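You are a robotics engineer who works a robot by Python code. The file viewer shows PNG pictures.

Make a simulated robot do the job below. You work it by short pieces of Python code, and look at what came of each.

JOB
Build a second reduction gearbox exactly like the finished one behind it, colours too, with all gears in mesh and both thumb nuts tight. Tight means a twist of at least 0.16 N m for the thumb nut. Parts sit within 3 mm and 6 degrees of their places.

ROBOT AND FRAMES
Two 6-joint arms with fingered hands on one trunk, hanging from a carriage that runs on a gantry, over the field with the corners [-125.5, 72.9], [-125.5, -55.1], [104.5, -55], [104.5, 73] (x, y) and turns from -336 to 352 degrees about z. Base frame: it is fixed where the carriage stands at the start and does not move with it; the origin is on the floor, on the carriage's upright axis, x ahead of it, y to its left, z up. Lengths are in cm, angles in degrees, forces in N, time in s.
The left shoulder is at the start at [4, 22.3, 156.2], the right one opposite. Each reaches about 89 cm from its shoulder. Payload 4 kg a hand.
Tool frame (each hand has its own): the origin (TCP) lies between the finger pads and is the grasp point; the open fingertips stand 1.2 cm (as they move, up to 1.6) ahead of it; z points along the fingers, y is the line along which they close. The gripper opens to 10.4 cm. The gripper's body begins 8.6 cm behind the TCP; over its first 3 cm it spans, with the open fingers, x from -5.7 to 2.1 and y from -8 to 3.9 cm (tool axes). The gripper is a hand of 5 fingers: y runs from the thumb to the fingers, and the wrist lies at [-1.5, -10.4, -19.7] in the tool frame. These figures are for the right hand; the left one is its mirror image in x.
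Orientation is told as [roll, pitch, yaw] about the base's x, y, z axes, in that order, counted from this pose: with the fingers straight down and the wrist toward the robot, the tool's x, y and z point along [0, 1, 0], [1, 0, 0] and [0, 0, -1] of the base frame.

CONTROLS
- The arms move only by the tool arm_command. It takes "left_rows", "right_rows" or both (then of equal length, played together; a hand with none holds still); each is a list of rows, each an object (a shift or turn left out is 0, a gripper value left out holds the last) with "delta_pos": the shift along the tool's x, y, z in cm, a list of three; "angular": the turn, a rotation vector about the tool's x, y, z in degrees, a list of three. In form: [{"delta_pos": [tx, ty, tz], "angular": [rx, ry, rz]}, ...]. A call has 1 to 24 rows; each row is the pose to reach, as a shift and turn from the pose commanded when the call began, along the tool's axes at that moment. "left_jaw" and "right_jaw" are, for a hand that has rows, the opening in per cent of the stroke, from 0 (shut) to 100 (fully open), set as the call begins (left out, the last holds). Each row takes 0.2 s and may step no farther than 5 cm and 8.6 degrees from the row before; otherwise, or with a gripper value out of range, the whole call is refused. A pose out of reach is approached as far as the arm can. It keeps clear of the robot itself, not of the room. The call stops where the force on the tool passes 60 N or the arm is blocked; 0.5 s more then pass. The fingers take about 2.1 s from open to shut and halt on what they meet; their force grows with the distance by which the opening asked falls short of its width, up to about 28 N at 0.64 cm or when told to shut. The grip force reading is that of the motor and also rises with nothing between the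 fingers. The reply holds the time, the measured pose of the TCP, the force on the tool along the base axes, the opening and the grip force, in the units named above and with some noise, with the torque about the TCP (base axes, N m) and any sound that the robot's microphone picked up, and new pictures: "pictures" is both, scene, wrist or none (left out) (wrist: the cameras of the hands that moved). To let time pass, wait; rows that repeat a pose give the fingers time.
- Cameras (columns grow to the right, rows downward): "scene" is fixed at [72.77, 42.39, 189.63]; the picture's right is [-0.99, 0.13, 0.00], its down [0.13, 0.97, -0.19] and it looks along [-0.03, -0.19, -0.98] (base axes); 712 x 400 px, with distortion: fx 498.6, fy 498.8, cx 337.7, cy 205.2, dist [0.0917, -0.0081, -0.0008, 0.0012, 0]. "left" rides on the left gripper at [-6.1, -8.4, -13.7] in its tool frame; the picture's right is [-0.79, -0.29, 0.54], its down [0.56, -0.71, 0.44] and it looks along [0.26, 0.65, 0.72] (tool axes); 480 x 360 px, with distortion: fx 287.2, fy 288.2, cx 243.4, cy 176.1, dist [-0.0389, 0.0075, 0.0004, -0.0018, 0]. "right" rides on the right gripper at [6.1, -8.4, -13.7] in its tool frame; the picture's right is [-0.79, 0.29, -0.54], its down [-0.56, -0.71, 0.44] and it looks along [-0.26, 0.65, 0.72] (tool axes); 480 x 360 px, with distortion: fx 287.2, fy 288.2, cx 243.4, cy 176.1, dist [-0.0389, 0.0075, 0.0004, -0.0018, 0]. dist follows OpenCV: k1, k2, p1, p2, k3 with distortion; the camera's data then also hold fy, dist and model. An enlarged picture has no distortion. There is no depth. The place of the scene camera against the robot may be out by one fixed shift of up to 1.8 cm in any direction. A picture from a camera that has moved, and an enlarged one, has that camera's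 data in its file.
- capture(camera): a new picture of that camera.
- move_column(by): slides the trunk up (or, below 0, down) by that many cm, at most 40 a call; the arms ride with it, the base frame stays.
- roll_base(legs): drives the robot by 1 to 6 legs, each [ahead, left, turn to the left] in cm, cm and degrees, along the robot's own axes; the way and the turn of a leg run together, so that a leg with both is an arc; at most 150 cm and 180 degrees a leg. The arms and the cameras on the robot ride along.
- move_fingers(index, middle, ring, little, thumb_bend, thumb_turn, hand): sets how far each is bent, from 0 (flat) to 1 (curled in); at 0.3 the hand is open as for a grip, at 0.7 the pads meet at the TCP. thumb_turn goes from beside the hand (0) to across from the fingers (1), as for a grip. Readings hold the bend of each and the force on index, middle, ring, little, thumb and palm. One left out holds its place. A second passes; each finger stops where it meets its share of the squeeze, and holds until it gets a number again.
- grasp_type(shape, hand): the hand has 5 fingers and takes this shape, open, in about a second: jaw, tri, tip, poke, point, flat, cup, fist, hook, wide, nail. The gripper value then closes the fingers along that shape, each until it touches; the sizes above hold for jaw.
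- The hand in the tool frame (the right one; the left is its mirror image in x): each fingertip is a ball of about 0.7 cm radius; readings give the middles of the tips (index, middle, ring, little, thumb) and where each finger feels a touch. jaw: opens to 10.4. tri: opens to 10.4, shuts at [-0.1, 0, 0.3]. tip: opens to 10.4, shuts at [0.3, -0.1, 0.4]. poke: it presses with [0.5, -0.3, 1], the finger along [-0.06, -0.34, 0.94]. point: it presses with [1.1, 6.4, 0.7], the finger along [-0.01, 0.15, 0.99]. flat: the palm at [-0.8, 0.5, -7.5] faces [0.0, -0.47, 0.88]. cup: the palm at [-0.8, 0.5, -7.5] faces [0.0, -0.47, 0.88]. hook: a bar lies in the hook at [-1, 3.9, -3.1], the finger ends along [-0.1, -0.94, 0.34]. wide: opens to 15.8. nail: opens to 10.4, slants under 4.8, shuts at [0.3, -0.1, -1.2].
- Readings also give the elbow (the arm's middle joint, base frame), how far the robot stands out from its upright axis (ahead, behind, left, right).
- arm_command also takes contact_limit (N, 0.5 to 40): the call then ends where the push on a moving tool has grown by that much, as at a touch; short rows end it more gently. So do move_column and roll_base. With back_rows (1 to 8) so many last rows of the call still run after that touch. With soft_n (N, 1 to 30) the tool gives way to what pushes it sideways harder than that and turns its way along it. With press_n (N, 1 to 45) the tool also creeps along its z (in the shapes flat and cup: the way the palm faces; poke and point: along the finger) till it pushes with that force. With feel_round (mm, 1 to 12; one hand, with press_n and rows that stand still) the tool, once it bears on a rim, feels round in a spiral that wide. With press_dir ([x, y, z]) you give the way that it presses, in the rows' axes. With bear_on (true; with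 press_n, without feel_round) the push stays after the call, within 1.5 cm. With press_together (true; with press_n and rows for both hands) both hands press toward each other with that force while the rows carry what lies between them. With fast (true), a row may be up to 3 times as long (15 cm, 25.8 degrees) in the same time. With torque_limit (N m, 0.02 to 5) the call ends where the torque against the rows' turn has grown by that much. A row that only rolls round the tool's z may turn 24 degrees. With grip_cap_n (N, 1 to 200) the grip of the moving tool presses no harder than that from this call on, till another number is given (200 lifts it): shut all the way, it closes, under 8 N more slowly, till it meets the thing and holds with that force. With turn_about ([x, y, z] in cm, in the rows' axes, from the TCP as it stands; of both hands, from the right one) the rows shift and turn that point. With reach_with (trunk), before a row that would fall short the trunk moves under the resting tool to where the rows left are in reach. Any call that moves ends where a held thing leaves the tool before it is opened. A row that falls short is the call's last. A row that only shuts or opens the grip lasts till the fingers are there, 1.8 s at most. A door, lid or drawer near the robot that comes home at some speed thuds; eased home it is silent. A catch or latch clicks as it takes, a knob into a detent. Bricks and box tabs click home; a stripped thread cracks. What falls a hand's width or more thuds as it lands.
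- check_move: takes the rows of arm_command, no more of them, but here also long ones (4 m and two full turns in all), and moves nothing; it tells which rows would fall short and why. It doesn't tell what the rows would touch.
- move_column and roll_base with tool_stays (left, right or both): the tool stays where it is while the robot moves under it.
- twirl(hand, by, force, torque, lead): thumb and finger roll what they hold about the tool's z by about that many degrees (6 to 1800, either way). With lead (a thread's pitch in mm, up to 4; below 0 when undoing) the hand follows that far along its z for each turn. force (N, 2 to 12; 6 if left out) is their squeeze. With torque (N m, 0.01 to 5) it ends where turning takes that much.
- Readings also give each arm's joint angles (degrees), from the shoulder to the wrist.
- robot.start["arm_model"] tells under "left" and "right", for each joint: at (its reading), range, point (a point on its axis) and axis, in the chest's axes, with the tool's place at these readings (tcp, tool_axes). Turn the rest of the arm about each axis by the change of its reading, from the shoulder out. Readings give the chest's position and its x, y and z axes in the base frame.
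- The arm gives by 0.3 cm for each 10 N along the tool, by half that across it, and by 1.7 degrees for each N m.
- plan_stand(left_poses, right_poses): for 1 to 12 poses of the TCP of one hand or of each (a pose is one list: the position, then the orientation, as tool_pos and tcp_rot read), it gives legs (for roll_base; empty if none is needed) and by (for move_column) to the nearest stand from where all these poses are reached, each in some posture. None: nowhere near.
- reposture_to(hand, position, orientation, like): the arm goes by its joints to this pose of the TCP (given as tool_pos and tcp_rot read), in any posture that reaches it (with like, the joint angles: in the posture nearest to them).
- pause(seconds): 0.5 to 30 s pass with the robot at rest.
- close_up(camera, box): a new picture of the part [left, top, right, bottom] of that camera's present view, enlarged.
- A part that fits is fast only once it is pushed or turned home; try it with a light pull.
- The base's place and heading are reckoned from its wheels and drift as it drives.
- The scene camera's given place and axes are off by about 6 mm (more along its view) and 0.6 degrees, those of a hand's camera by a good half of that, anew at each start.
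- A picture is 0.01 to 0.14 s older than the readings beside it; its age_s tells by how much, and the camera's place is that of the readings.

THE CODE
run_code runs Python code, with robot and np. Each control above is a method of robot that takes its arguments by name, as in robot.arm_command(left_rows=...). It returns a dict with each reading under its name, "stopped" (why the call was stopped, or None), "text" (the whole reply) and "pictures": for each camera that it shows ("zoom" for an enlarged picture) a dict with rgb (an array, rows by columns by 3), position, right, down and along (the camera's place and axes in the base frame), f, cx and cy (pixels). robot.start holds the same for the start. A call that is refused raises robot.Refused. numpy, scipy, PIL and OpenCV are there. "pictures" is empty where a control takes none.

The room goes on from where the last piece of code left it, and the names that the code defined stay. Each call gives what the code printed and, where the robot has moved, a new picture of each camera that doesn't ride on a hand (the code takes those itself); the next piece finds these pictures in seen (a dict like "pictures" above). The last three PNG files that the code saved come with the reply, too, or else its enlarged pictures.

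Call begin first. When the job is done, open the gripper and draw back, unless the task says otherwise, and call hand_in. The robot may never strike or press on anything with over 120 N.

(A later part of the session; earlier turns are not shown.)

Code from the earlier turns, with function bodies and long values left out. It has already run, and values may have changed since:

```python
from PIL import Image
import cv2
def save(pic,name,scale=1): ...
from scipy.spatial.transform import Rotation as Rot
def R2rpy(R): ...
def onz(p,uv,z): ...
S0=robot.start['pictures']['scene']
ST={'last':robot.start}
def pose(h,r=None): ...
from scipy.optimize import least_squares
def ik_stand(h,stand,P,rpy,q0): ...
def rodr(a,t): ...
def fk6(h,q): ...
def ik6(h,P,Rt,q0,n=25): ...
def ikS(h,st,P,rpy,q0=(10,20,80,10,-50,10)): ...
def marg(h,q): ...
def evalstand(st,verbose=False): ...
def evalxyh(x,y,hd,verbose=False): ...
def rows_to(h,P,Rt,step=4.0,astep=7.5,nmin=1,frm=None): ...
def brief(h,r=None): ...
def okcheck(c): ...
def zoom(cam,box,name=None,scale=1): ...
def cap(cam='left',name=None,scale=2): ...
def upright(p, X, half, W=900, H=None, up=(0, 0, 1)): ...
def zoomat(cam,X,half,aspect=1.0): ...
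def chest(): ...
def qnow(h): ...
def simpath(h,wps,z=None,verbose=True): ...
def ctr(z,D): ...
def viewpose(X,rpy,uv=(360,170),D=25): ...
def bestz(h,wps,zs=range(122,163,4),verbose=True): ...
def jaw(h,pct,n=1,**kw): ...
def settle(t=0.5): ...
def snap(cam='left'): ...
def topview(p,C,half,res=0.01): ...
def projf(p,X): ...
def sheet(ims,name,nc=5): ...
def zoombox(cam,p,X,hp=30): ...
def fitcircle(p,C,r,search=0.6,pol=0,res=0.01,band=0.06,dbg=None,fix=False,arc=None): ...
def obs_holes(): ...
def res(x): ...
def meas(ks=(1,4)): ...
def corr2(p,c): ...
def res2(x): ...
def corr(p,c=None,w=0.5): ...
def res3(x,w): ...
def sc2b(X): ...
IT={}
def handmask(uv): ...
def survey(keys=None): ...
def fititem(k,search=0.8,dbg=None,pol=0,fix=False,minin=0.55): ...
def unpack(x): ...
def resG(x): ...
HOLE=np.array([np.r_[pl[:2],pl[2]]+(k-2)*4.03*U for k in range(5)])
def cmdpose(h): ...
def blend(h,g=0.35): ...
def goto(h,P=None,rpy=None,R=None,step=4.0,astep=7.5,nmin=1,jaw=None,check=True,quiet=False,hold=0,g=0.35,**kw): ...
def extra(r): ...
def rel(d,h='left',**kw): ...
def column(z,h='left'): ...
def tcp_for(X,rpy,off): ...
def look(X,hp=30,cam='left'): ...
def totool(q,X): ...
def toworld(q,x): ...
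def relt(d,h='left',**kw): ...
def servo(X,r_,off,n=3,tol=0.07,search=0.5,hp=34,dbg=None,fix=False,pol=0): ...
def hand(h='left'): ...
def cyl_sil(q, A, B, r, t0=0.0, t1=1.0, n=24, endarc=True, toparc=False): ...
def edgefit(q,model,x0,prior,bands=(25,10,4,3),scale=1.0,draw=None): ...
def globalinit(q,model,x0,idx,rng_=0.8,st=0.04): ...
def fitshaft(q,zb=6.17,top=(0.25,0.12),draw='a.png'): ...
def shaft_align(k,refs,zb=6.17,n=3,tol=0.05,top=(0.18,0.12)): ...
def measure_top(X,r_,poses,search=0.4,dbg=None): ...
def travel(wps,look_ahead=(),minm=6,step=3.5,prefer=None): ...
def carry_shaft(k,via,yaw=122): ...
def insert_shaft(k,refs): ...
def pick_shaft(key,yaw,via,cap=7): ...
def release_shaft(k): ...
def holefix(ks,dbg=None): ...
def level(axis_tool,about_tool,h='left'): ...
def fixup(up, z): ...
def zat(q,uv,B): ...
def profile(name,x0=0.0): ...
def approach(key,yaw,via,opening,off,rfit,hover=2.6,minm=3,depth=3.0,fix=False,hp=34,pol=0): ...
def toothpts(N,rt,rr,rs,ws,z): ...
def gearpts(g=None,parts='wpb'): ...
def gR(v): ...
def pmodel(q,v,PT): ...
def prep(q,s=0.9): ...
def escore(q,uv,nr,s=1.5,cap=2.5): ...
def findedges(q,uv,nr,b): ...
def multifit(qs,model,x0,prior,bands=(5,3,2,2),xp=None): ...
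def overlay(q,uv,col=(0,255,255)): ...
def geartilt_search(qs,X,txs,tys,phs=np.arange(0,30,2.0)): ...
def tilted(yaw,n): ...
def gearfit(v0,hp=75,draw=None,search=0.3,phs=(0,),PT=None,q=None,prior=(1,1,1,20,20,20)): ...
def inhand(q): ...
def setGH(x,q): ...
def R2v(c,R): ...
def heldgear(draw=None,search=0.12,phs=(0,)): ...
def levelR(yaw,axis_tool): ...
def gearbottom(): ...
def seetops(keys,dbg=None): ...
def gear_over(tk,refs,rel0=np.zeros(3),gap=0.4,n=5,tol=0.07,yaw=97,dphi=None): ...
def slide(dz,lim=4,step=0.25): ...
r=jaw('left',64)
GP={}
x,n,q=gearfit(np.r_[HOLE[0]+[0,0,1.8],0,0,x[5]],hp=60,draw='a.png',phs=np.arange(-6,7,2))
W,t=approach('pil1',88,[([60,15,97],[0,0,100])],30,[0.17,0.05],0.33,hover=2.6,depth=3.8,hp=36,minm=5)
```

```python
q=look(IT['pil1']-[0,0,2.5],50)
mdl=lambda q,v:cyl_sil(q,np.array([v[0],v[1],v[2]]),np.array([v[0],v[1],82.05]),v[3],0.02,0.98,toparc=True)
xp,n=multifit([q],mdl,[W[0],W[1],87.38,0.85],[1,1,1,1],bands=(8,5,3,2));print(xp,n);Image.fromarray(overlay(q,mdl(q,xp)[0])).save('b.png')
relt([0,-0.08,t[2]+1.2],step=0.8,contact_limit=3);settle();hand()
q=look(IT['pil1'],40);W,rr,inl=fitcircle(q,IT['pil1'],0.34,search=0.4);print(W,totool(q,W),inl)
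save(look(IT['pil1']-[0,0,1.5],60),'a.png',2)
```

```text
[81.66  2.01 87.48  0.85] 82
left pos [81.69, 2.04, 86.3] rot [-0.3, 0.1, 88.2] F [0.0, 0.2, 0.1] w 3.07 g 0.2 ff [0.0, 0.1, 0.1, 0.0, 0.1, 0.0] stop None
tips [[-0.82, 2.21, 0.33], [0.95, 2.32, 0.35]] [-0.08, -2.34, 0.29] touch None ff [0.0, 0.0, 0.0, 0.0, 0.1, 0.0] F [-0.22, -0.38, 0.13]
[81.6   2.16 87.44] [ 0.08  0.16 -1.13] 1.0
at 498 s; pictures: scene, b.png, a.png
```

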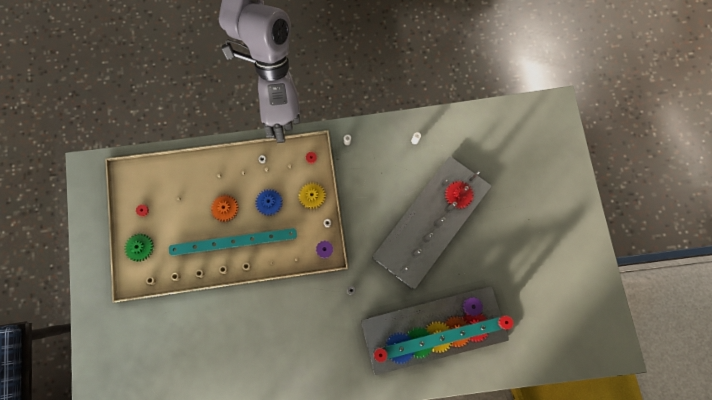

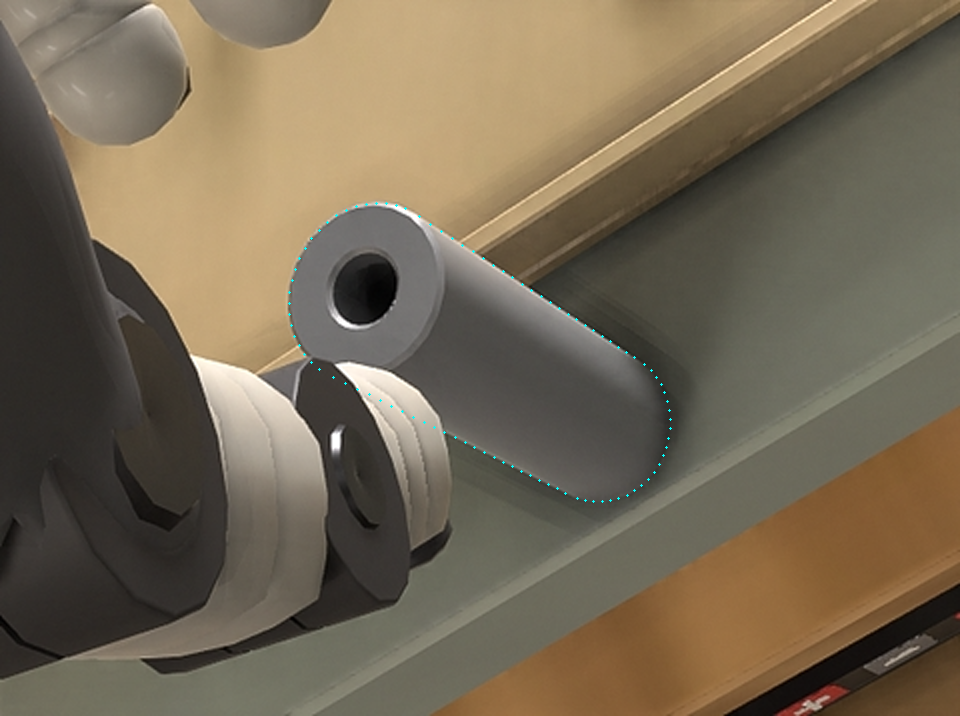

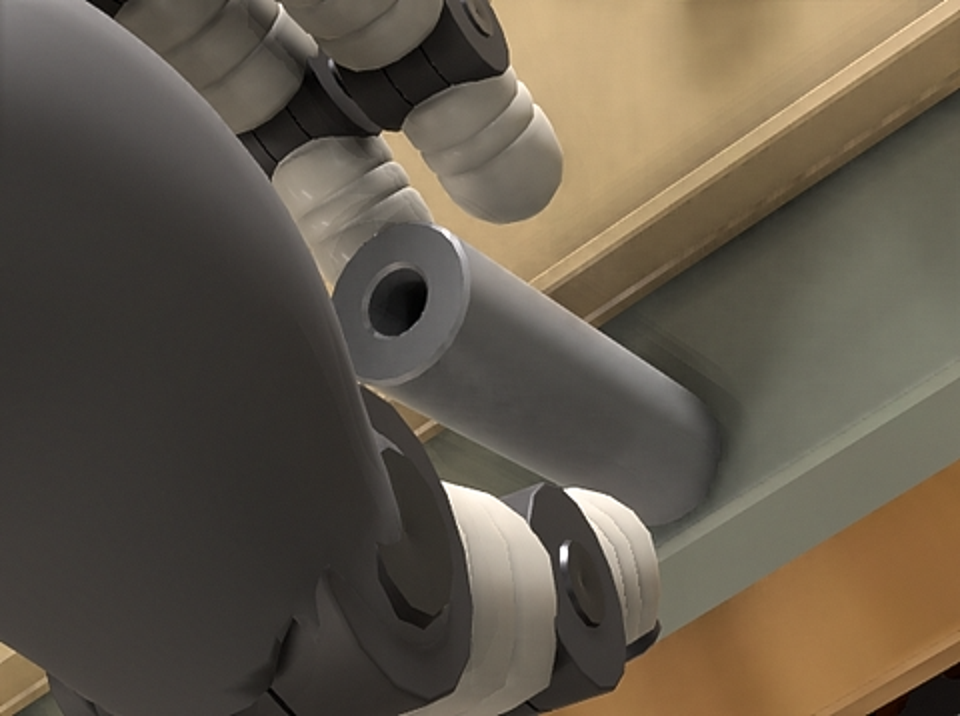

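```python
TH={}
def tubemodel(q,v,r,L,rb=None):
    # v: top centre (tool xyz), tilt as dx/dz, dy/dz in degrees
    a=np.array([np.tan(np.radians(v[3])),np.tan(np.radians(v[4])),1.]);a/=np.linalg.norm(a)
    A=toworld(q,v[:3]);aw=q['Rt']@a
    uv,nr=cyl_sil(q,A+0.05*aw,A+(L-0.05)*aw,r,0.02,0.98,n=22,toparc=True)
    if rb:
        e1=np.cross(aw,[1,0,0.]);e1/=np.linalg.norm(e1);e2=np.cross(aw,e1);t=np.arange(24)*np.pi/12
        X=A+rb*(np.cos(t)[:,None]*e1+np.sin(t)[:,None]*e2);u2=projf(q,X);tg=projf(q,X+0.01*(-np.sin(t)[:,None]*e1+np.cos(t)[:,None]*e2))-u2;tg/=np.linalg.norm(tg,axis=1)[:,None]
        uv=np.vstack([uv,u2]);nr=np.vstack([nr,np.c_[-tg[:,1],tg[:,0]]])
    return uv,nr
def tubeaxis(v):
    a=np.array([np.tan(np.radians(v[3])),np.tan(np.radians(v[4])),1.]);return a/np.linalg.norm(a)
def tubebottom(): return TH['v'][:3]+TH['L']*tubeaxis(TH['v'])
def heldtube(draw='a.png',wide=False,zs=0.04):
    v0=TH['v'];r,L,rb=TH['r'],TH['L'],TH['rb'];q0=corr(snap());q=look(toworld(q0,v0[:3]+tubeaxis(v0)*L*0.45),max(30,22+5*L))
    mdl=lambda q,v:tubemodel(q,v,r,L,rb);c=[]
    g=np.arange(-0.36,0.361,0.06) if wide else np.arange(-0.12,0.121,0.06);gt=np.arange(-8,8.1,2) if wide else (-2,0,2)
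    uv,nr=mdl(q,v0);J=[(mdl(q,v0+np.eye(5)[i]*s_)[0]-uv)/s_ for i,s_ in ((0,.1),(1,.1),(3,1),(4,1))]
    for a in g:
        for b in g:
            for t1 in gt:
                for t2 in gt: c.append((escore(q,uv+a*J[0]+b*J[1]+t1*J[2]+t2*J[3],nr,cap=1.5),a,b,t1,t2))
    c.sort(reverse=True)
    rs=[multifit([q],mdl,v0+[a,b,0,t1,t2],[1,1,zs,10,10],bands=(5,3,2,2),xp=np.r_[v0[:2],TH['z0'],v0[3:]]) for s_,a,b,t1,t2 in c[:3]]
    v,n=max(rs,key=lambda a:a[1]);TH['v']=v
    if draw: Image.fromarray(overlay(q,mdl(q,v)[0])).save(draw)
    print(' tube',v,'bottom',tubebottom(),'n',n);return q,n
jaw('left',0,grip_cap_n=7);settle(1);hand();z0=corr(snap())['tcp'][2]-87.52;print(z0)
TH.update(v=np.array([0.1,0.15,z0,0,0]),r=0.85,L=5.5,rb=0.40,z0=z0)
heldtube('b.png',True)
rel([0,0,1.0],step=0.3,quiet=True);settle();hand();rel([0,0,3],step=1,quiet=True);settle();hand();heldtube('a.png',True)
```

```text
tips [[-0.57, 1.14, 0.38], [0.94, 1.19, 0.36]] [0.06, -1.28, 0.33] touch [[-0.37, 0.72, 0.41], [0.76, 0.76, 0.44], None, None, [0.02, -0.67, 0.32]] ff [4.0, 3.8, 0.1, 0.1, 7.6, 0.0] F [-0.13, 0.06, -0.31]
-1.2095771447210808
 tube [ 0.08  0.14 -1.14  1.45 -2.33] bottom [ 0.22 -0.08  4.36] n 88
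tips [[-0.57, 1.14, 0.38], [0.94, 1.19, 0.36]] [0.06, -1.28, 0.33] touch [[-0.39, 0.7, 0.36], [0.71, 0.71, 0.34], None, None, [-0.03, -0.63, 0.29]] ff [3.9, 3.6, 0.1, 0.1, 7.5, 0.0] F [-0.24, -0.07, -0.17]
tips [[-0.57, 1.14, 0.38], [0.94, 1.19, 0.36]] [0.06, -1.28, 0.33] touch [[-0.37, 0.77, 0.41], [0.65, 0.74, 0.38], None, None, [0.03, -0.65, 0.31]] ff [4.0, 3.7, 0.0, 0.0, 7.4, 0.0] F [-0.07, 0.3, 0.11]
 tube [ 0.08  0.13 -1.16  1.3  -2.36] bottom [ 0.2  -0.1   4.33] n 90
at 504 s; pictures: scene, b.png, a.png
```

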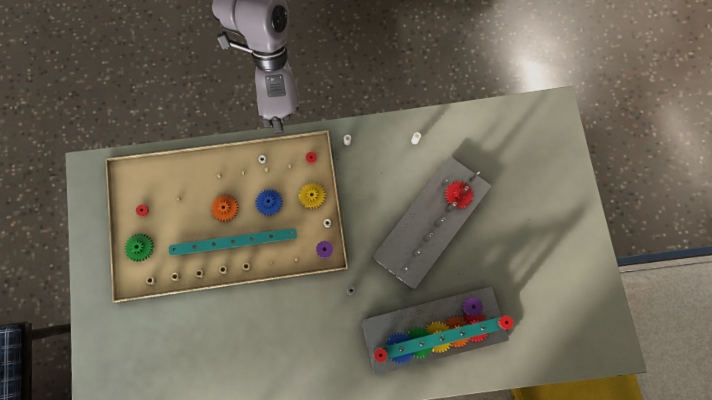

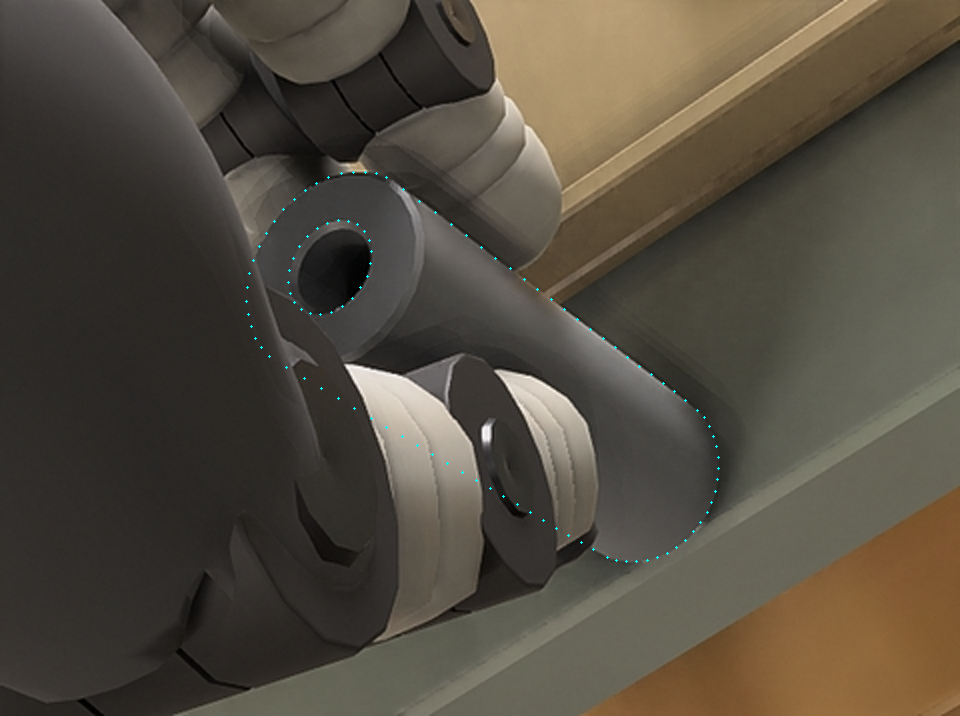

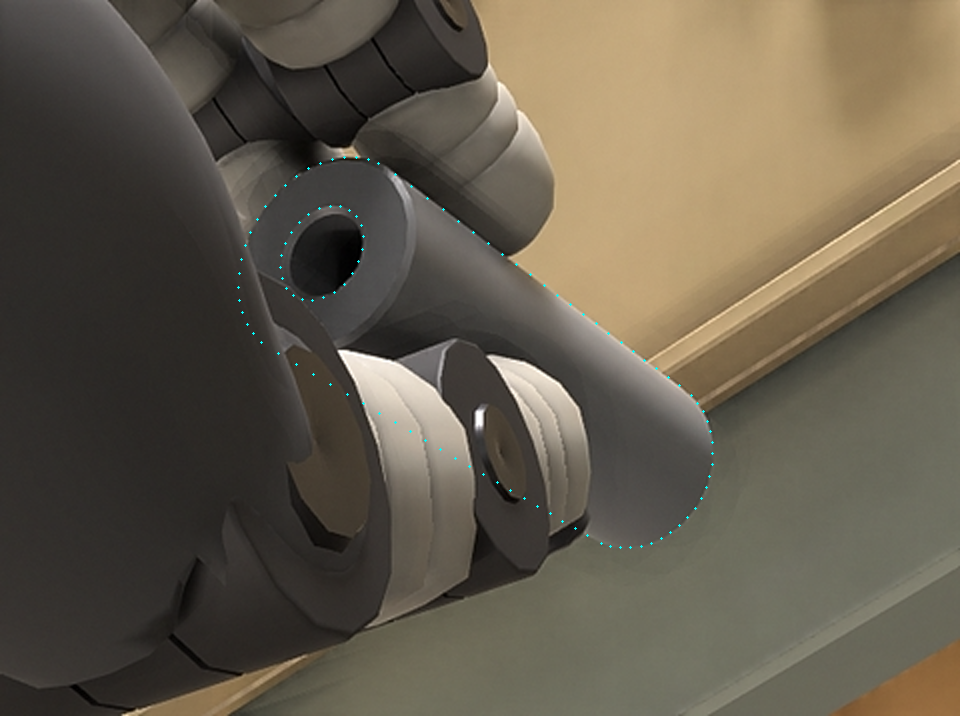

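```python
def tube_side(tk,refs,yaw,via,side=(2.0,-0.3),zsafe=92.6):
    Rp=levelR(yaw,tubeaxis(TH['v']));rp=R2rpy(Rp);Pa=IT[tk]+[0,0,0.9]-Rp@tubebottom()
    s_=Rp@np.array([side[0],side[1],0]);s_[2]=0;zs=max(zsafe+max(tubebottom()[2],1.2),Pa[2]+0.5)
    Pa2=Pa.copy();Pa2[2]=max(Pa[2],91.5+1.2)
    travel([(np.r_[v_[:2],zs],r_) for v_,r_ in via]+[(np.r_[Pa[:2]+s_[:2],zs],rp),(Pa2+s_,rp)],[(Pa,rp),(Pa-[0,0,6],rp)],step=3)
    settle();hand();dbg=[];o=seetops([tk]+refs,dbg);sheet(dbg,'c.png');heldtube('a.png')
    if tk not in o: raise RuntimeError('target not seen')
    return {k:o[tk]-o[k] for k in refs if k in o}
def tube_over(tk,rels,gap=0.4,n=5,tol=0.06):
    for i in range(n):
        settle();q,nn=heldtube('a.png');o=seetops(list(rels))
        if not o: raise RuntimeError('no ref')
        T=IT[tk]+np.mean([o[k]+rels[k] for k in o],0);B=toworld(q,tubebottom());e=T+[0,0,gap]-B
        aw=q['Rt']@tubeaxis(TH['v']);w=np.cross(aw,[0,0,-1.]);tilt=np.degrees(np.linalg.norm(w));print(' err',e,'tilt %.1f'%tilt)
        if (np.linalg.norm(e[:2])<tol and abs(e[2])<0.2 and tilt<2) or i==n-1: break
        pc,Rc=cmdpose('left');Rn=Rc if tilt<1.5 else Rot.from_rotvec(w).as_matrix()@Rc
        if np.linalg.norm(e[:2])>1: e[2]=min(0,e[2]+0.4)
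        goto('left',pc+Rc@tubebottom()+e-Rn@tubebottom(),R=Rn,step=1.0,astep=2,g=0,quiet=True,check=False)
    return e
rel([0,0,6.5],step=2,quiet=True)
IT['stA']=np.array([41.6,19.77,91.05])
rels=tube_side('stA',['t0','t1'],130,[([66,10],[0,0,105]),([50,16],[0,0,125])]);print(rels)
e=tube_over('stA',rels)
r=rel([e[0],e[1],e[2]-0.4-0.9],step=0.08,contact_limit=2.4);settle();hand();q,n=heldtube('b.png');print(toworld(q,tubebottom())-IT['stA'])
```

```text
left pos [40.43, 18.36, 96.55] rot [-1.2, -2.7, 129.8] F [0.2, -0.6, -0.9] w 1.01 g 7.4 ff [4.4, 3.0, 0.1, 0.1, 6.7, 0.1] stop None
tips [[-0.65, 1.17, 0.42], [0.94, 1.09, 0.33]] [0.06, -1.28, 0.33] touch [[-0.4, 0.6, 0.43], [0.7, 0.71, 0.41], None, None, [0.02, -0.77, 0.38]] ff [4.3, 3.1, 0.0, 0.1, 6.8, 0.1] F [0.06, -0.21, 0.0]
 tops {'stA': [-0.02, -0.03], 't0': [-0.03, -0.03], 't1': [-0.03, -0.03]}
 tube [ 0.18  0.04 -1.12 -0.94 -0.95] bottom [ 0.09 -0.05  4.38] n 78
{'t0': array([ 0.01, -0.  ,  0.  ]), 't1': array([ 0.01, -0.  ,  0.  ])}
 tube [ 0.22  0.12 -1.01 -1.11 -1.38] bottom [ 0.12 -0.01  4.49] n 76
 tops {'t0': [-0.02, -0.03], 't1': [-0.02, -0.03]}
 err [ 1.27  1.25 -0.61] tilt 2.7
 tube [ 0.14 -0.02 -1.2  -0.8  -0.71] bottom [ 0.07 -0.09  4.3 ] n 73
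 tops {'t0': [-0.09, 0.01], 't1': [-0.09, 0.01]}
 err [-0.14 -0.01 -0.5 ] tilt 0.6
 tube [ 0.19  0.06 -1.09 -0.99 -1.14] bottom [ 0.1  -0.05  4.41] n 76
 tops {'t0': [0.1, 0.05], 't1': [0.08, 0.02]}
 err [ 0.17 -0.04  0.25] tilt 0.1
 tube [ 0.18  0.05 -1.11 -0.96 -1.09] bottom [ 0.09 -0.06  4.39] n 75
 tops {'t0': [-0.04, 0.03], 't1': [-0.04, 0.03]}
 err [-0.07  0.07 -0.17] tilt 0.1
 tube [ 0.12  0.02 -1.2  -1.11 -0.64] bottom [ 0.01 -0.04  4.3 ] n 71
 tops {'t0': [0.01, -0.05], 't1': [0.01, -0.06]}
 err [-0.07 -0.05 -0.03] tilt 0.5
left pos [41.78, 19.75, 94.27] rot [1.1, -1.0, 129.8] F [0.0, -0.4, 0.0] w 1.07 g 7.1 ff [3.8, 4.0, 0.0, 0.0, 7.2, 0.0] stop None
tips [[-0.61, 1.07, 0.3], [0.94, 1.09, 0.33]] [0.06, -1.28, 0.33] touch [[-0.43, 0.66, 0.41], [0.69, 0.69, 0.49], None, None, [0.03, -0.78, 0.29]] ff [3.8, 4.1, 0.0, 0.0, 7.1, 0.1] F [-0.07, -0.08, -0.13]
 tube [ 0.19  0.09 -1.11 -1.56 -0.88] bottom [0.04 0.01 4.39] n 75
[ 0.04 -0.07 -1.14]
at 520 s; pictures: scene, c.png, a.png, b.png
```

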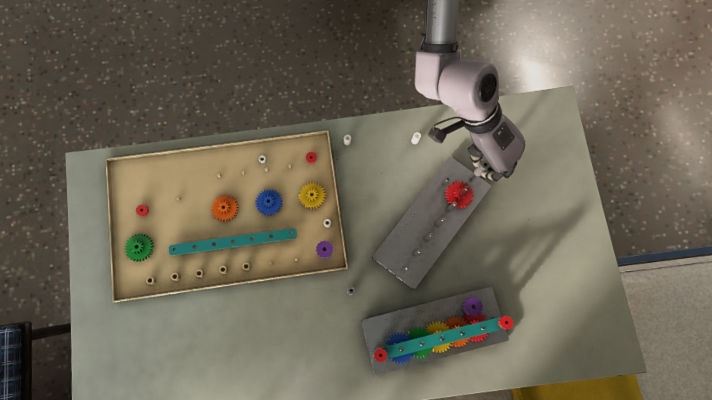

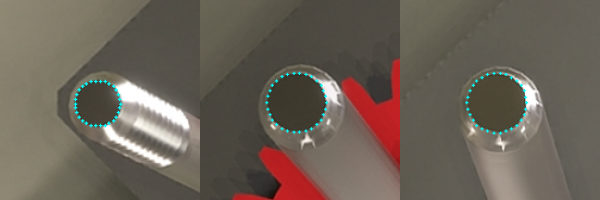

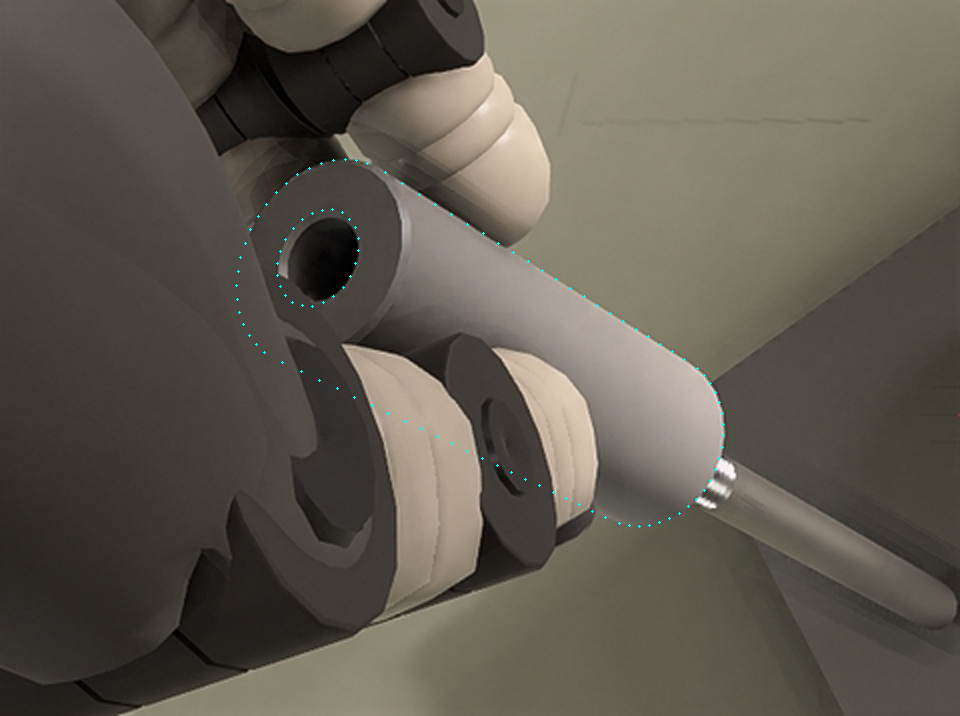

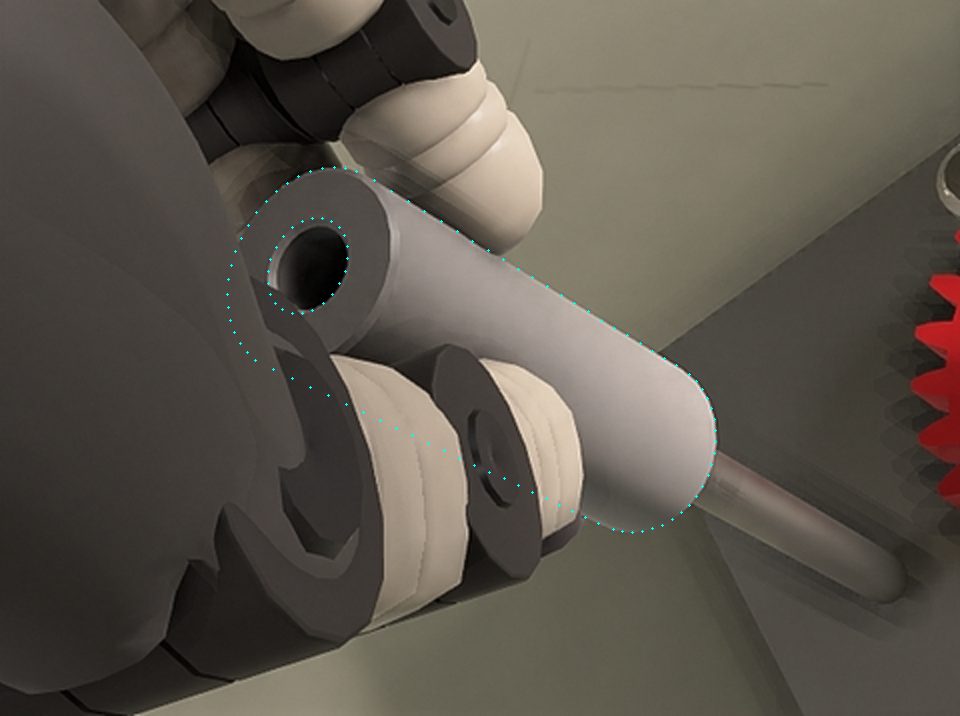

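```python
heldtube.__defaults__=('a.png',False,0.002)
def multifit(qs,model,x0,prior,bands=(5,3,2,2),xp=None):
    x=np.array(x0,float);xp=x.copy() if xp is None else np.array(xp,float);pr=np.array(prior,float);free=pr>0.0025;x[~free]=xp[~free]
    def full(y): v=x.copy();v[free]=y;return v
    for b in bands:
        D=[]
        for q in qs: uv,nr=model(q,x);E,ok=findedges(q,uv,nr,b);D.append((E,ok,nr))
        def f(y):
            v=full(y);return np.concatenate([((model(q,v)[0]-E)*nr).sum(1)[ok] for q,(E,ok,nr) in zip(qs,D)]+[((v-xp)/pr)[free]])
        s=least_squares(f,x[free],loss='cauchy',f_scale=max(0.5,b/4),max_nfev=20);x=full(s.x)
    return x,int((np.abs(s.fun[:-free.sum()])<0.8).sum())
r=slide(6.2,lim=3.5);print('bottom z',toworld(corr(snap()),tubebottom()))
jaw('left',26);settle();hand();rel([0,0,6.5],step=1,contact_limit=5);settle()
save(look(IT['stA']-[0,0,3.5],60),'a.png',2)
```

```text
left pos [41.66, 19.87, 88.19] rot [0.9, -1.0, 129.7] F [0.9, -0.3, 2.9] w 0.96 g 6.8 ff [3.7, 3.9, 0.1, 0.1, 7.5, 0.0] stop None
tips [[-0.56, 1.24, 0.41], [1.0, 1.11, 0.3]] [0.06, -1.28, 0.33] touch [[-0.43, 0.71, 0.44], [0.66, 0.69, 0.33], None, None, [-0.05, -0.75, 0.24]] ff [3.7, 4.0, 0.0, 0.0, 7.3, 0.0] F [0.79, 0.22, 2.8]
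bottom z [41.51 19.87 83.82]
tips [[-0.73, 2.14, 0.45], [1.0, 2.07, 0.43]] [0.01, -2.22, 0.36] touch None ff [0.0, 0.0, 0.0, 0.0, 0.1, 0.0] F [0.27, 0.27, 0.19]
left pos [41.8, 19.65, 94.55] rot [1.1, -1.1, 129.7] F [0.0, -0.2, -0.2] w 2.63 g 0.1 ff [0.0, 0.0, 0.0, 0.0, 0.0, 0.1] stop None
at 532 s; pictures: scene, a.png
```

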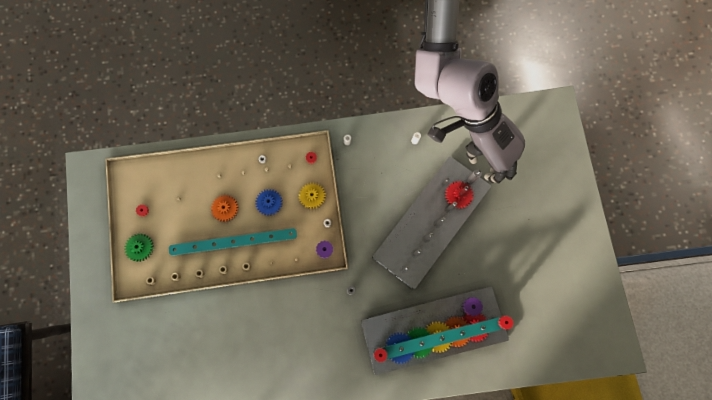

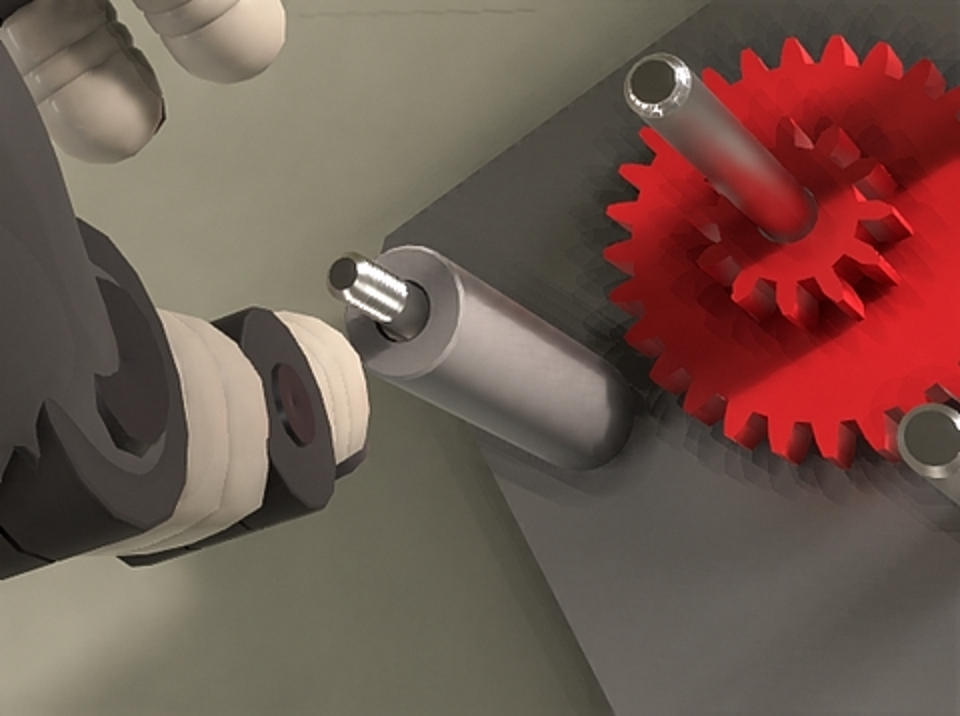

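```python
def tube_measure(key,zbase,r0):
    X=IT[key];q=look((X+np.r_[X[:2],zbase])/2,40)
    mdl=lambda q,v:cyl_sil(q,np.array([v[0],v[1],v[2]-0.05]),np.array([v[0],v[1],zbase+0.05]),v[3],0.02,0.98,toparc=True)
    c=[(escore(q,*mdl(q,[X[0]+a,X[1]+b,X[2]+d,r0])),a,b,d) for a in np.arange(-.3,.31,.06) for b in np.arange(-.3,.31,.06) for d in (-.2,-.1,0,.1,.2)];s_,a,b,d=max(c)
    xp,n=multifit([q],mdl,[X[0]+a,X[1]+b,X[2]+d,r0],[1,1,1,1],bands=(5,3,2));print(' tube',xp,'L',xp[2]-zbase,n,'tool',totool(q,xp[:3]));Image.fromarray(overlay(q,mdl(q,xp)[0])).save('b.png');return xp,q
def tube_hover(key,yaw,via,zbase,r0,opening=28,off=(0.14,0.12),hover=2.0,depth=3.0):
    rp=[0,0,yaw];X=IT[key];P=tcp_for(X,rp,[off[0]+0.5,off[1]+0.8,hover]);jaw('left',opening)
    P=tcp_for(X,rp,[off[0],off[1],hover])
    travel(via+[(P+[0,0,4],rp),(P,rp)],[(P-[0,0,depth],rp),(P+[0,0,9],rp)],minm=3)
    for i in range(3):
        settle();xp,q=tube_measure(key,zbase,r0);t=totool(q,xp[:3]);e=t[:2]-off
        if np.linalg.norm(e)<0.1 or i==2: break
        relt([e[0],e[1],0],quiet=True)
    return xp,t
rel([0,0,2],quiet=True)
xp,t=tube_hover('spD',135,[([49,12,96],[0,0,135])],82.0,0.78)
```

```text
trunk 156 margin 24.7
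left pos [51.76, 8.84, 87.42] rot [0.0, 0.2, 135.3] F [-0.3, -0.7, -0.6] w 2.76 g 0.0 ff [0.1, 0.1, 0.0, 0.0, 0.1, 0.0] stop None
 tube [51.64  8.76 85.54  0.79] L 3.543578980404078 75 tool [0.11 0.04 1.92]
at 538 s; pictures: scene, b.png
```

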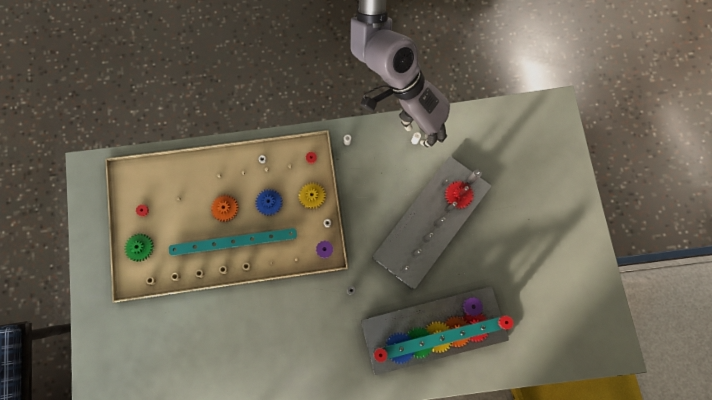

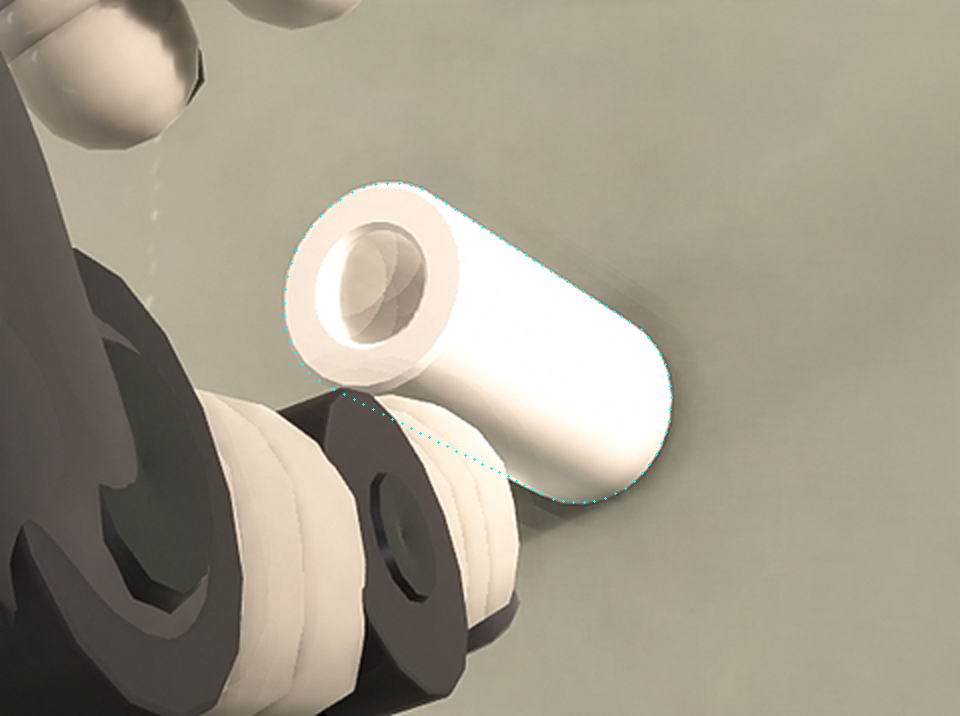

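```python
def tube_grab(t,top,zbase,L,r,rb,cap=7):
    r_=relt([0,0,t[2]-top],step=0.6,contact_limit=3);settle()
    if r_['stopped']: hand()
    jaw('left',0,grip_cap_n=cap);settle(1);hand();z0=corr(snap())['tcp'][2]-zbase-L;print('top z',z0)
    TH.update(v=np.array([0.12,0.12,z0,0,0]),r=r,L=L,rb=rb,z0=z0)
    rel([0,0,1.0],step=0.3,quiet=True);settle();hand();rel([0,0,3],step=1,quiet=True);settle();hand();heldtube('a.png',True)
def tube_thread(tk,rels):
    e=tube_over(tk,rels)
    r=rel([e[0],e[1],e[2]-0.4-0.8],step=0.08,contact_limit=2.4);settle();hand();q,n=heldtube('b.png');d=toworld(q,tubebottom())-IT[tk];print('depth',d);return d[2]<-0.55
tube_grab(t,-0.7,82.0,3.58,0.795,0.48)
rel([0,0,7.5],step=2,quiet=True)
rels=tube_side('t4',['stB'],97,[([54,20],[0,0,115])]);print(rels)
ok=tube_thread('t4',rels);print(ok)
```

```text
left pos [52.06, 9.03, 85.0] rot [-0.1, -0.1, 134.8] F [-0.4, 0.7, -0.3] w 2.76 g 0.1 ff [0.1, 0.0, 0.0, 0.0, 0.0, 0.1] stop None
tips [[-0.62, 0.69, 0.36], [1.07, 1.17, 0.36]] [0.0, -1.15, 0.23] touch [[-0.05, 0.44, 0.35], [0.75, 0.7, 0.35], None, None, [0.18, -0.64, 0.25]] ff [2.5, 5.0, 0.0, 0.0, 5.9, 0.0] F [0.1, 0.27, 0.36]
top z -0.7307687966791452
tips [[-0.55, 0.63, 0.43], [1.07, 1.17, 0.36]] [0.0, -1.15, 0.23] touch [[-0.1, 0.46, 0.44], [0.83, 0.83, 0.36], None, None, [0.18, -0.67, 0.31]] ff [2.7, 5.3, 0.1, 0.0, 6.5, 0.0] F [0.16, -0.1, -0.07]
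tips [[-0.55, 0.74, 0.43], [1.07, 1.17, 0.36]] [0.0, -1.15, 0.23] touch [[-0.02, 0.52, 0.33], [0.77, 0.73, 0.29], None, None, [0.21, -0.7, 0.25]] ff [2.5, 5.6, 0.0, 0.0, 6.0, 0.0] F [0.11, 0.45, -0.1]
 tube [ 0.37 -0.17 -0.73  0.76 -1.38] bottom [ 0.42 -0.26  2.85] n 50
 trunk 148 margin 17.6
left pos [54.7, 33.57, 94.31] rot [-0.6, -1.4, 97.3] F [0.9, 0.0, -0.2] w 0.59 g 7.0 ff [1.8, 6.1, 0.0, 0.1, 6.6, 0.1] stop None
tips [[-0.65, 0.57, 0.31], [1.07, 1.17, 0.36]] [0.0, -1.15, 0.23] touch [[-0.08, 0.46, 0.36], [0.79, 0.8, 0.36], None, None, [0.15, -0.66, 0.31]] ff [1.9, 6.2, 0.1, 0.1, 6.5, 0.1] F [-0.15, -0.27, -0.18]
 tops {'t4': [0.02, -0.05], 'stB': [-0.06, -0.03]}
 tube [ 0.39 -0.18 -0.73  1.96 -1.07] bottom [ 0.51 -0.24  2.85] n 63
{'stB': array([ 0.08, -0.02,  0.  ])}
 tube [ 0.39 -0.17 -0.73  1.95 -1.09] bottom [ 0.51 -0.24  2.85] n 62
 tops {'stB': [-0.06, -0.03]}
 err [ 1.95  0.54 -0.54] tilt 1.5
 tube [ 0.39 -0.17 -0.73  1.98 -1.21] bottom [ 0.51 -0.25  2.85] n 65
 tops {'stB': [-0.07, -0.04]}
 err [ 0.1  -0.12 -0.25] tilt 1.5
 tube [ 0.38 -0.18 -0.73  2.12 -0.97] bottom [ 0.52 -0.24  2.85] n 64
 tops {'stB': [0.03, 0.04]}
 err [0.01 0.02 0.01] tilt 1.6
left pos [56.62, 34.11, 92.68] rot [-0.6, -1.6, 97.2] F [-0.5, 0.2, 0.2] w 0.59 g 7.1 ff [1.8, 6.2, 0.0, 0.1, 6.5, 0.0] stop None
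tips [[-0.65, 0.57, 0.31], [1.07, 1.17, 0.36]] [0.0, -1.15, 0.23] touch [[-0.04, 0.42, 0.38], [0.8, 0.78, 0.4], None, None, [0.2, -0.72, 0.3]] ff [1.7, 6.1, 0.1, 0.0, 6.5, 0.1] F [0.08, 0.56, 0.16]
 tube [ 0.39 -0.17 -0.73  2.02 -1.1 ] bottom [ 0.52 -0.24  2.85] n 64
depth [ 0.02  0.02 -0.76]
True
at 560 s; pictures: scene, c.png, a.png, b.png
```

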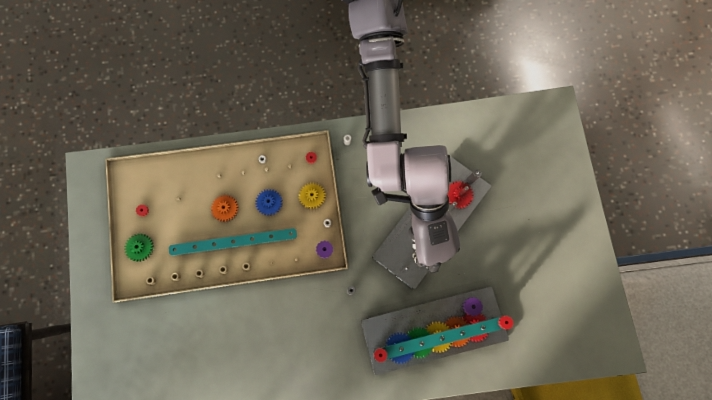

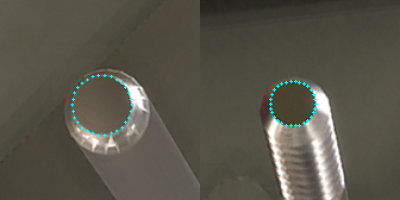

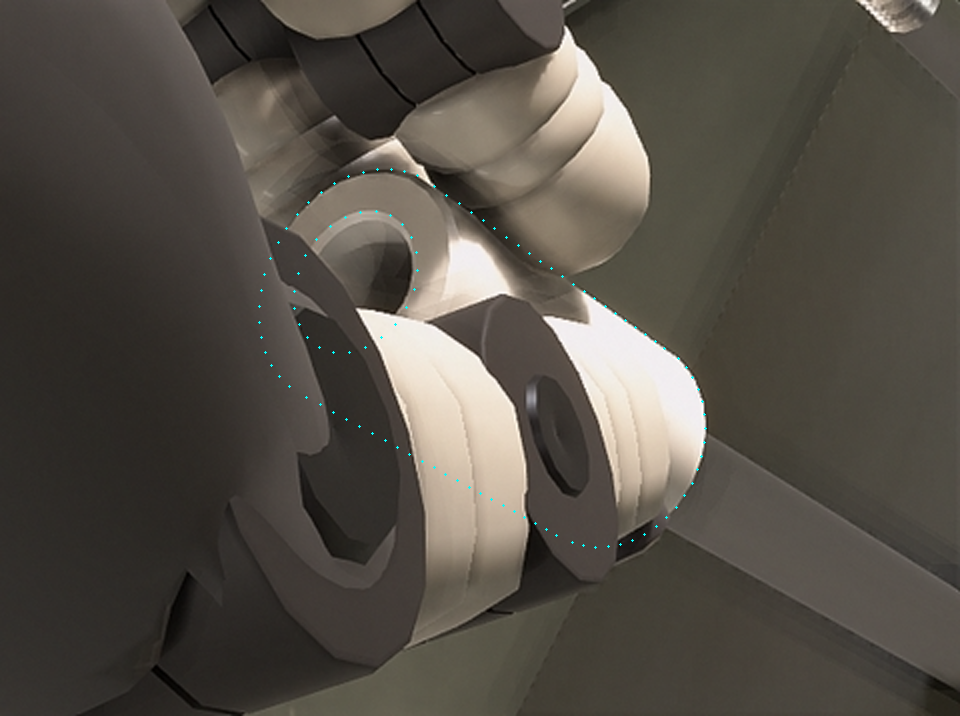

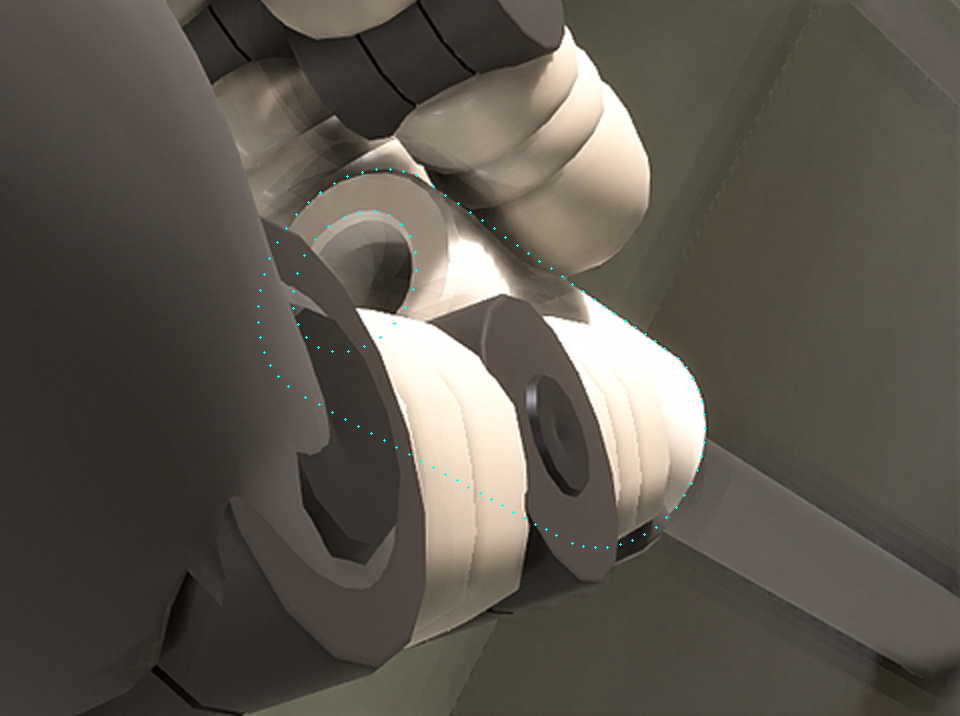

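```python
def tube_down(open_=24,up=None):
    b=toworld(corr(snap()),tubebottom())[2];r=slide(b-84.03+0.1,lim=3.5);b=toworld(corr(snap()),tubebottom());print('bottom',b)
    r=jaw('left',open_);settle();hand();rel([0,0,94.5-pose('left')[0][2]],step=0.8,contact_limit=5);settle()
tube_down();save(look(HOLE[4]+[0,0,3],70),'a.png',2)
xp,t=tube_hover('spC',110,[([62,18,95],[0,0,105])],82.0,0.795)
```

```text
left pos [56.52, 34.09, 86.94] rot [-0.6, -1.6, 97.3] F [2.0, -0.2, 2.4] w 0.61 g 7.5 ff [2.0, 6.1, 0.0, 0.1, 7.3, 0.0] stop None
tips [[-0.65, 0.57, 0.31], [1.07, 1.17, 0.36]] [0.0, -1.15, 0.23] touch [[-0.1, 0.37, 0.46], [0.83, 0.82, 0.34], None, None, [0.11, -0.7, 0.35]] ff [2.3, 6.2, 0.0, 0.0, 7.3, 0.0] F [1.19, -0.48, 2.49]
bottom [56.09 33.85 84.09]
tips [[-0.74, 1.97, 0.42], [1.05, 2.06, 0.4]] [0.06, -2.1, 0.25] touch None ff [0.0, 0.0, 0.0, 0.0, 0.1, 0.1] F [0.16, -0.4, 0.07]
left pos [56.68, 34.04, 94.39] rot [-0.6, -1.5, 97.2] F [-0.3, 0.5, 0.1] w 2.5 g 0.0 ff [0.0, 0.0, 0.0, 0.0, 0.0, 0.1] stop None
left pos [66.96, 6.61, 86.72] rot [0.1, -0.1, 109.8] F [-0.1, -0.5, 0.0] w 2.82 g 0.0 ff [0.0, 0.0, 0.0, 0.0, 0.0, 0.0] stop None
 tube [66.9   6.9  84.56  0.78] L 2.562308009069369 10 tool [-0.    0.23  2.23]
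 tube [66.84  7.08 84.56  0.78] L 2.5623361262869935 8 tool [0.03 0.26 2.29]
 tube [66.57  7.76 84.01  1.66] L 2.010809130537851 9 tool [0.14 0.77 2.81]
at 579 s; pictures: scene, a.png, b.png
```

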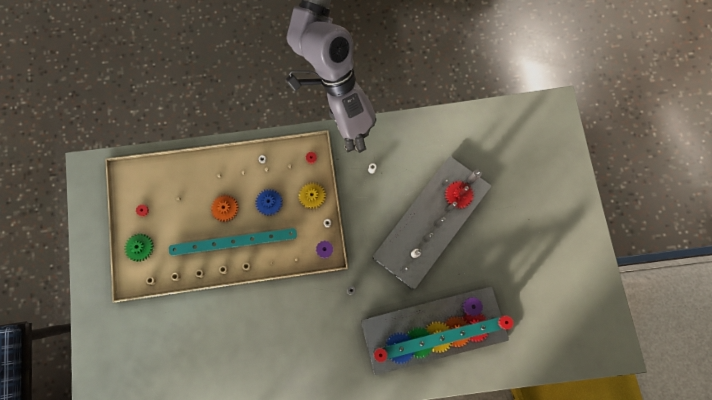

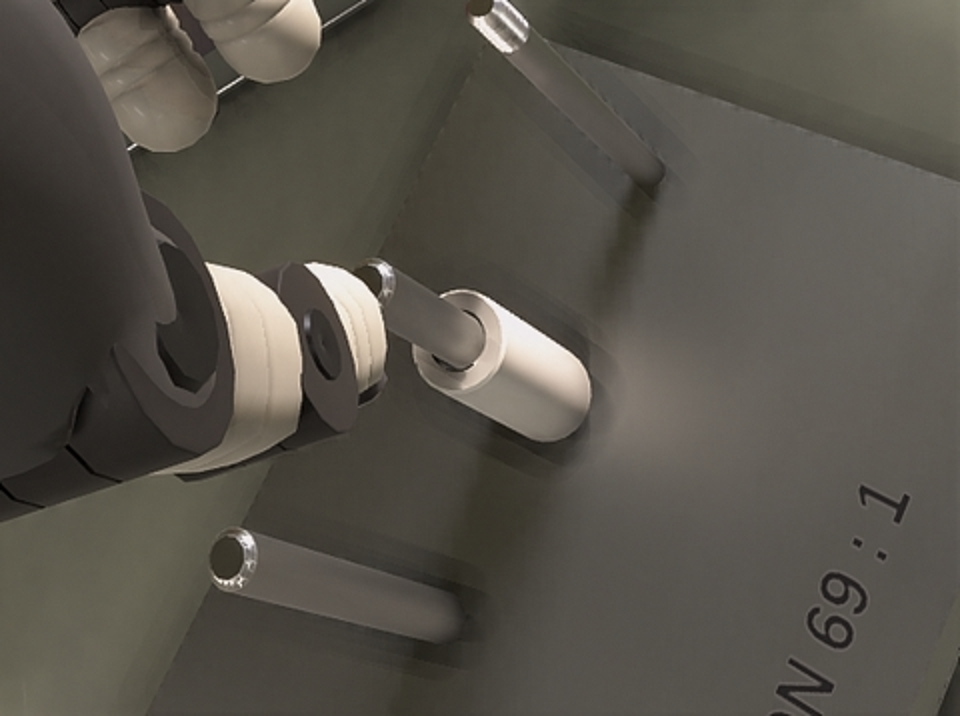

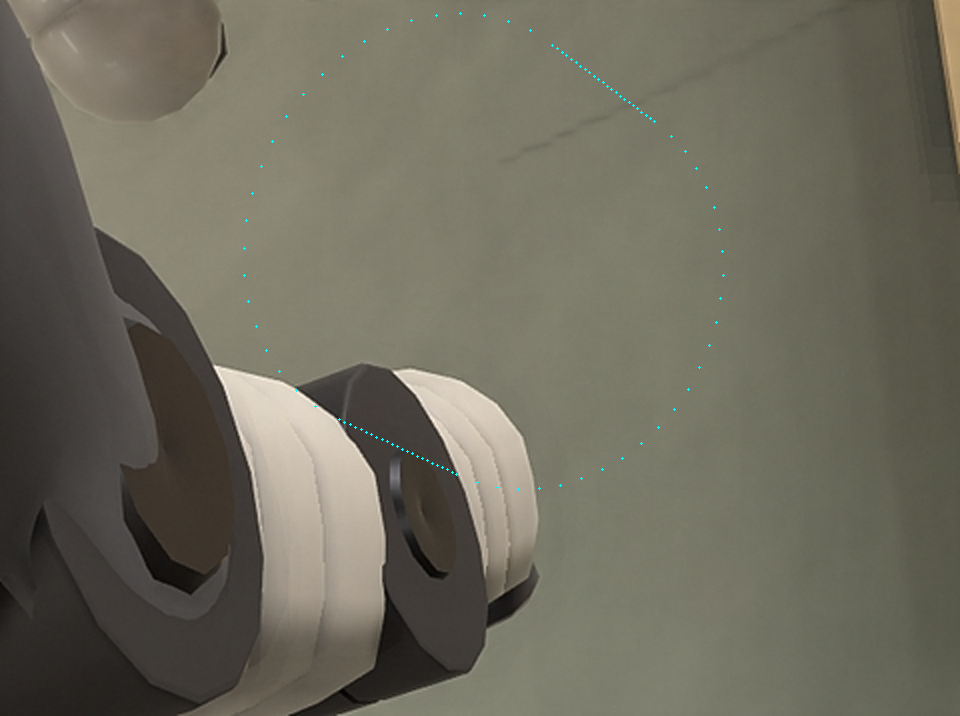

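```python
rel([0,0,8],quiet=True)
S1=cap('scene');X=sc2b(onz(S1,(372,167),84.6));print(X)
z=zoom('scene',[320,110,440,200]);save(z,'a.png',1.5)
d=np.abs(S1['rgb'].astype(int)-S0['rgb'].astype(int)).max(-1).astype(np.uint8);Image.fromarray(cv2.resize(np.clip(d.astype(int)*3,0,255).astype(np.uint8),None,fx=2,fy=2)).save('b.png')
print(ST['last']['text'][-600:])
```

```text
[62.23 13.99 84.6 ]
, 0.3, 0.3, 0.98]
right_finger forces: [0.0, 0.0, 0.0, 0.1, 0.0, 0.0]
right_fingertips: [[1.09, 5.84, 0.32], [-1.04, 5.79, 0.51], [-3.06, 5.9, 0.05], [-5.53, 5.55, -1.81], [0.04, -5.9, 0.28]]
right_joint angles: [-16.2, 33.3, 0.0, 129.2, 20.4, -72.2, 21.5]
right_elbow: [134.8, -52.52, 119.76]
left joints allow a turn about the tool's z of: [70.0, -90.0]
trunk travel left (down, up): [-65.4, 14.6]
robot x, y, heading: [97.6, -34.84, 66.0]
stands out: [47.6, 20.4, 51.3, 48.7]
chest position: [97.54, -34.84, 148.2]
chest axes: [[0.411, 0.9116, 0.0], [-0.9116, 0.411, -0.0001], [-0.0001, 0.0, 1.0]]
at 579 s; pictures: scene, a.png, b.png
```

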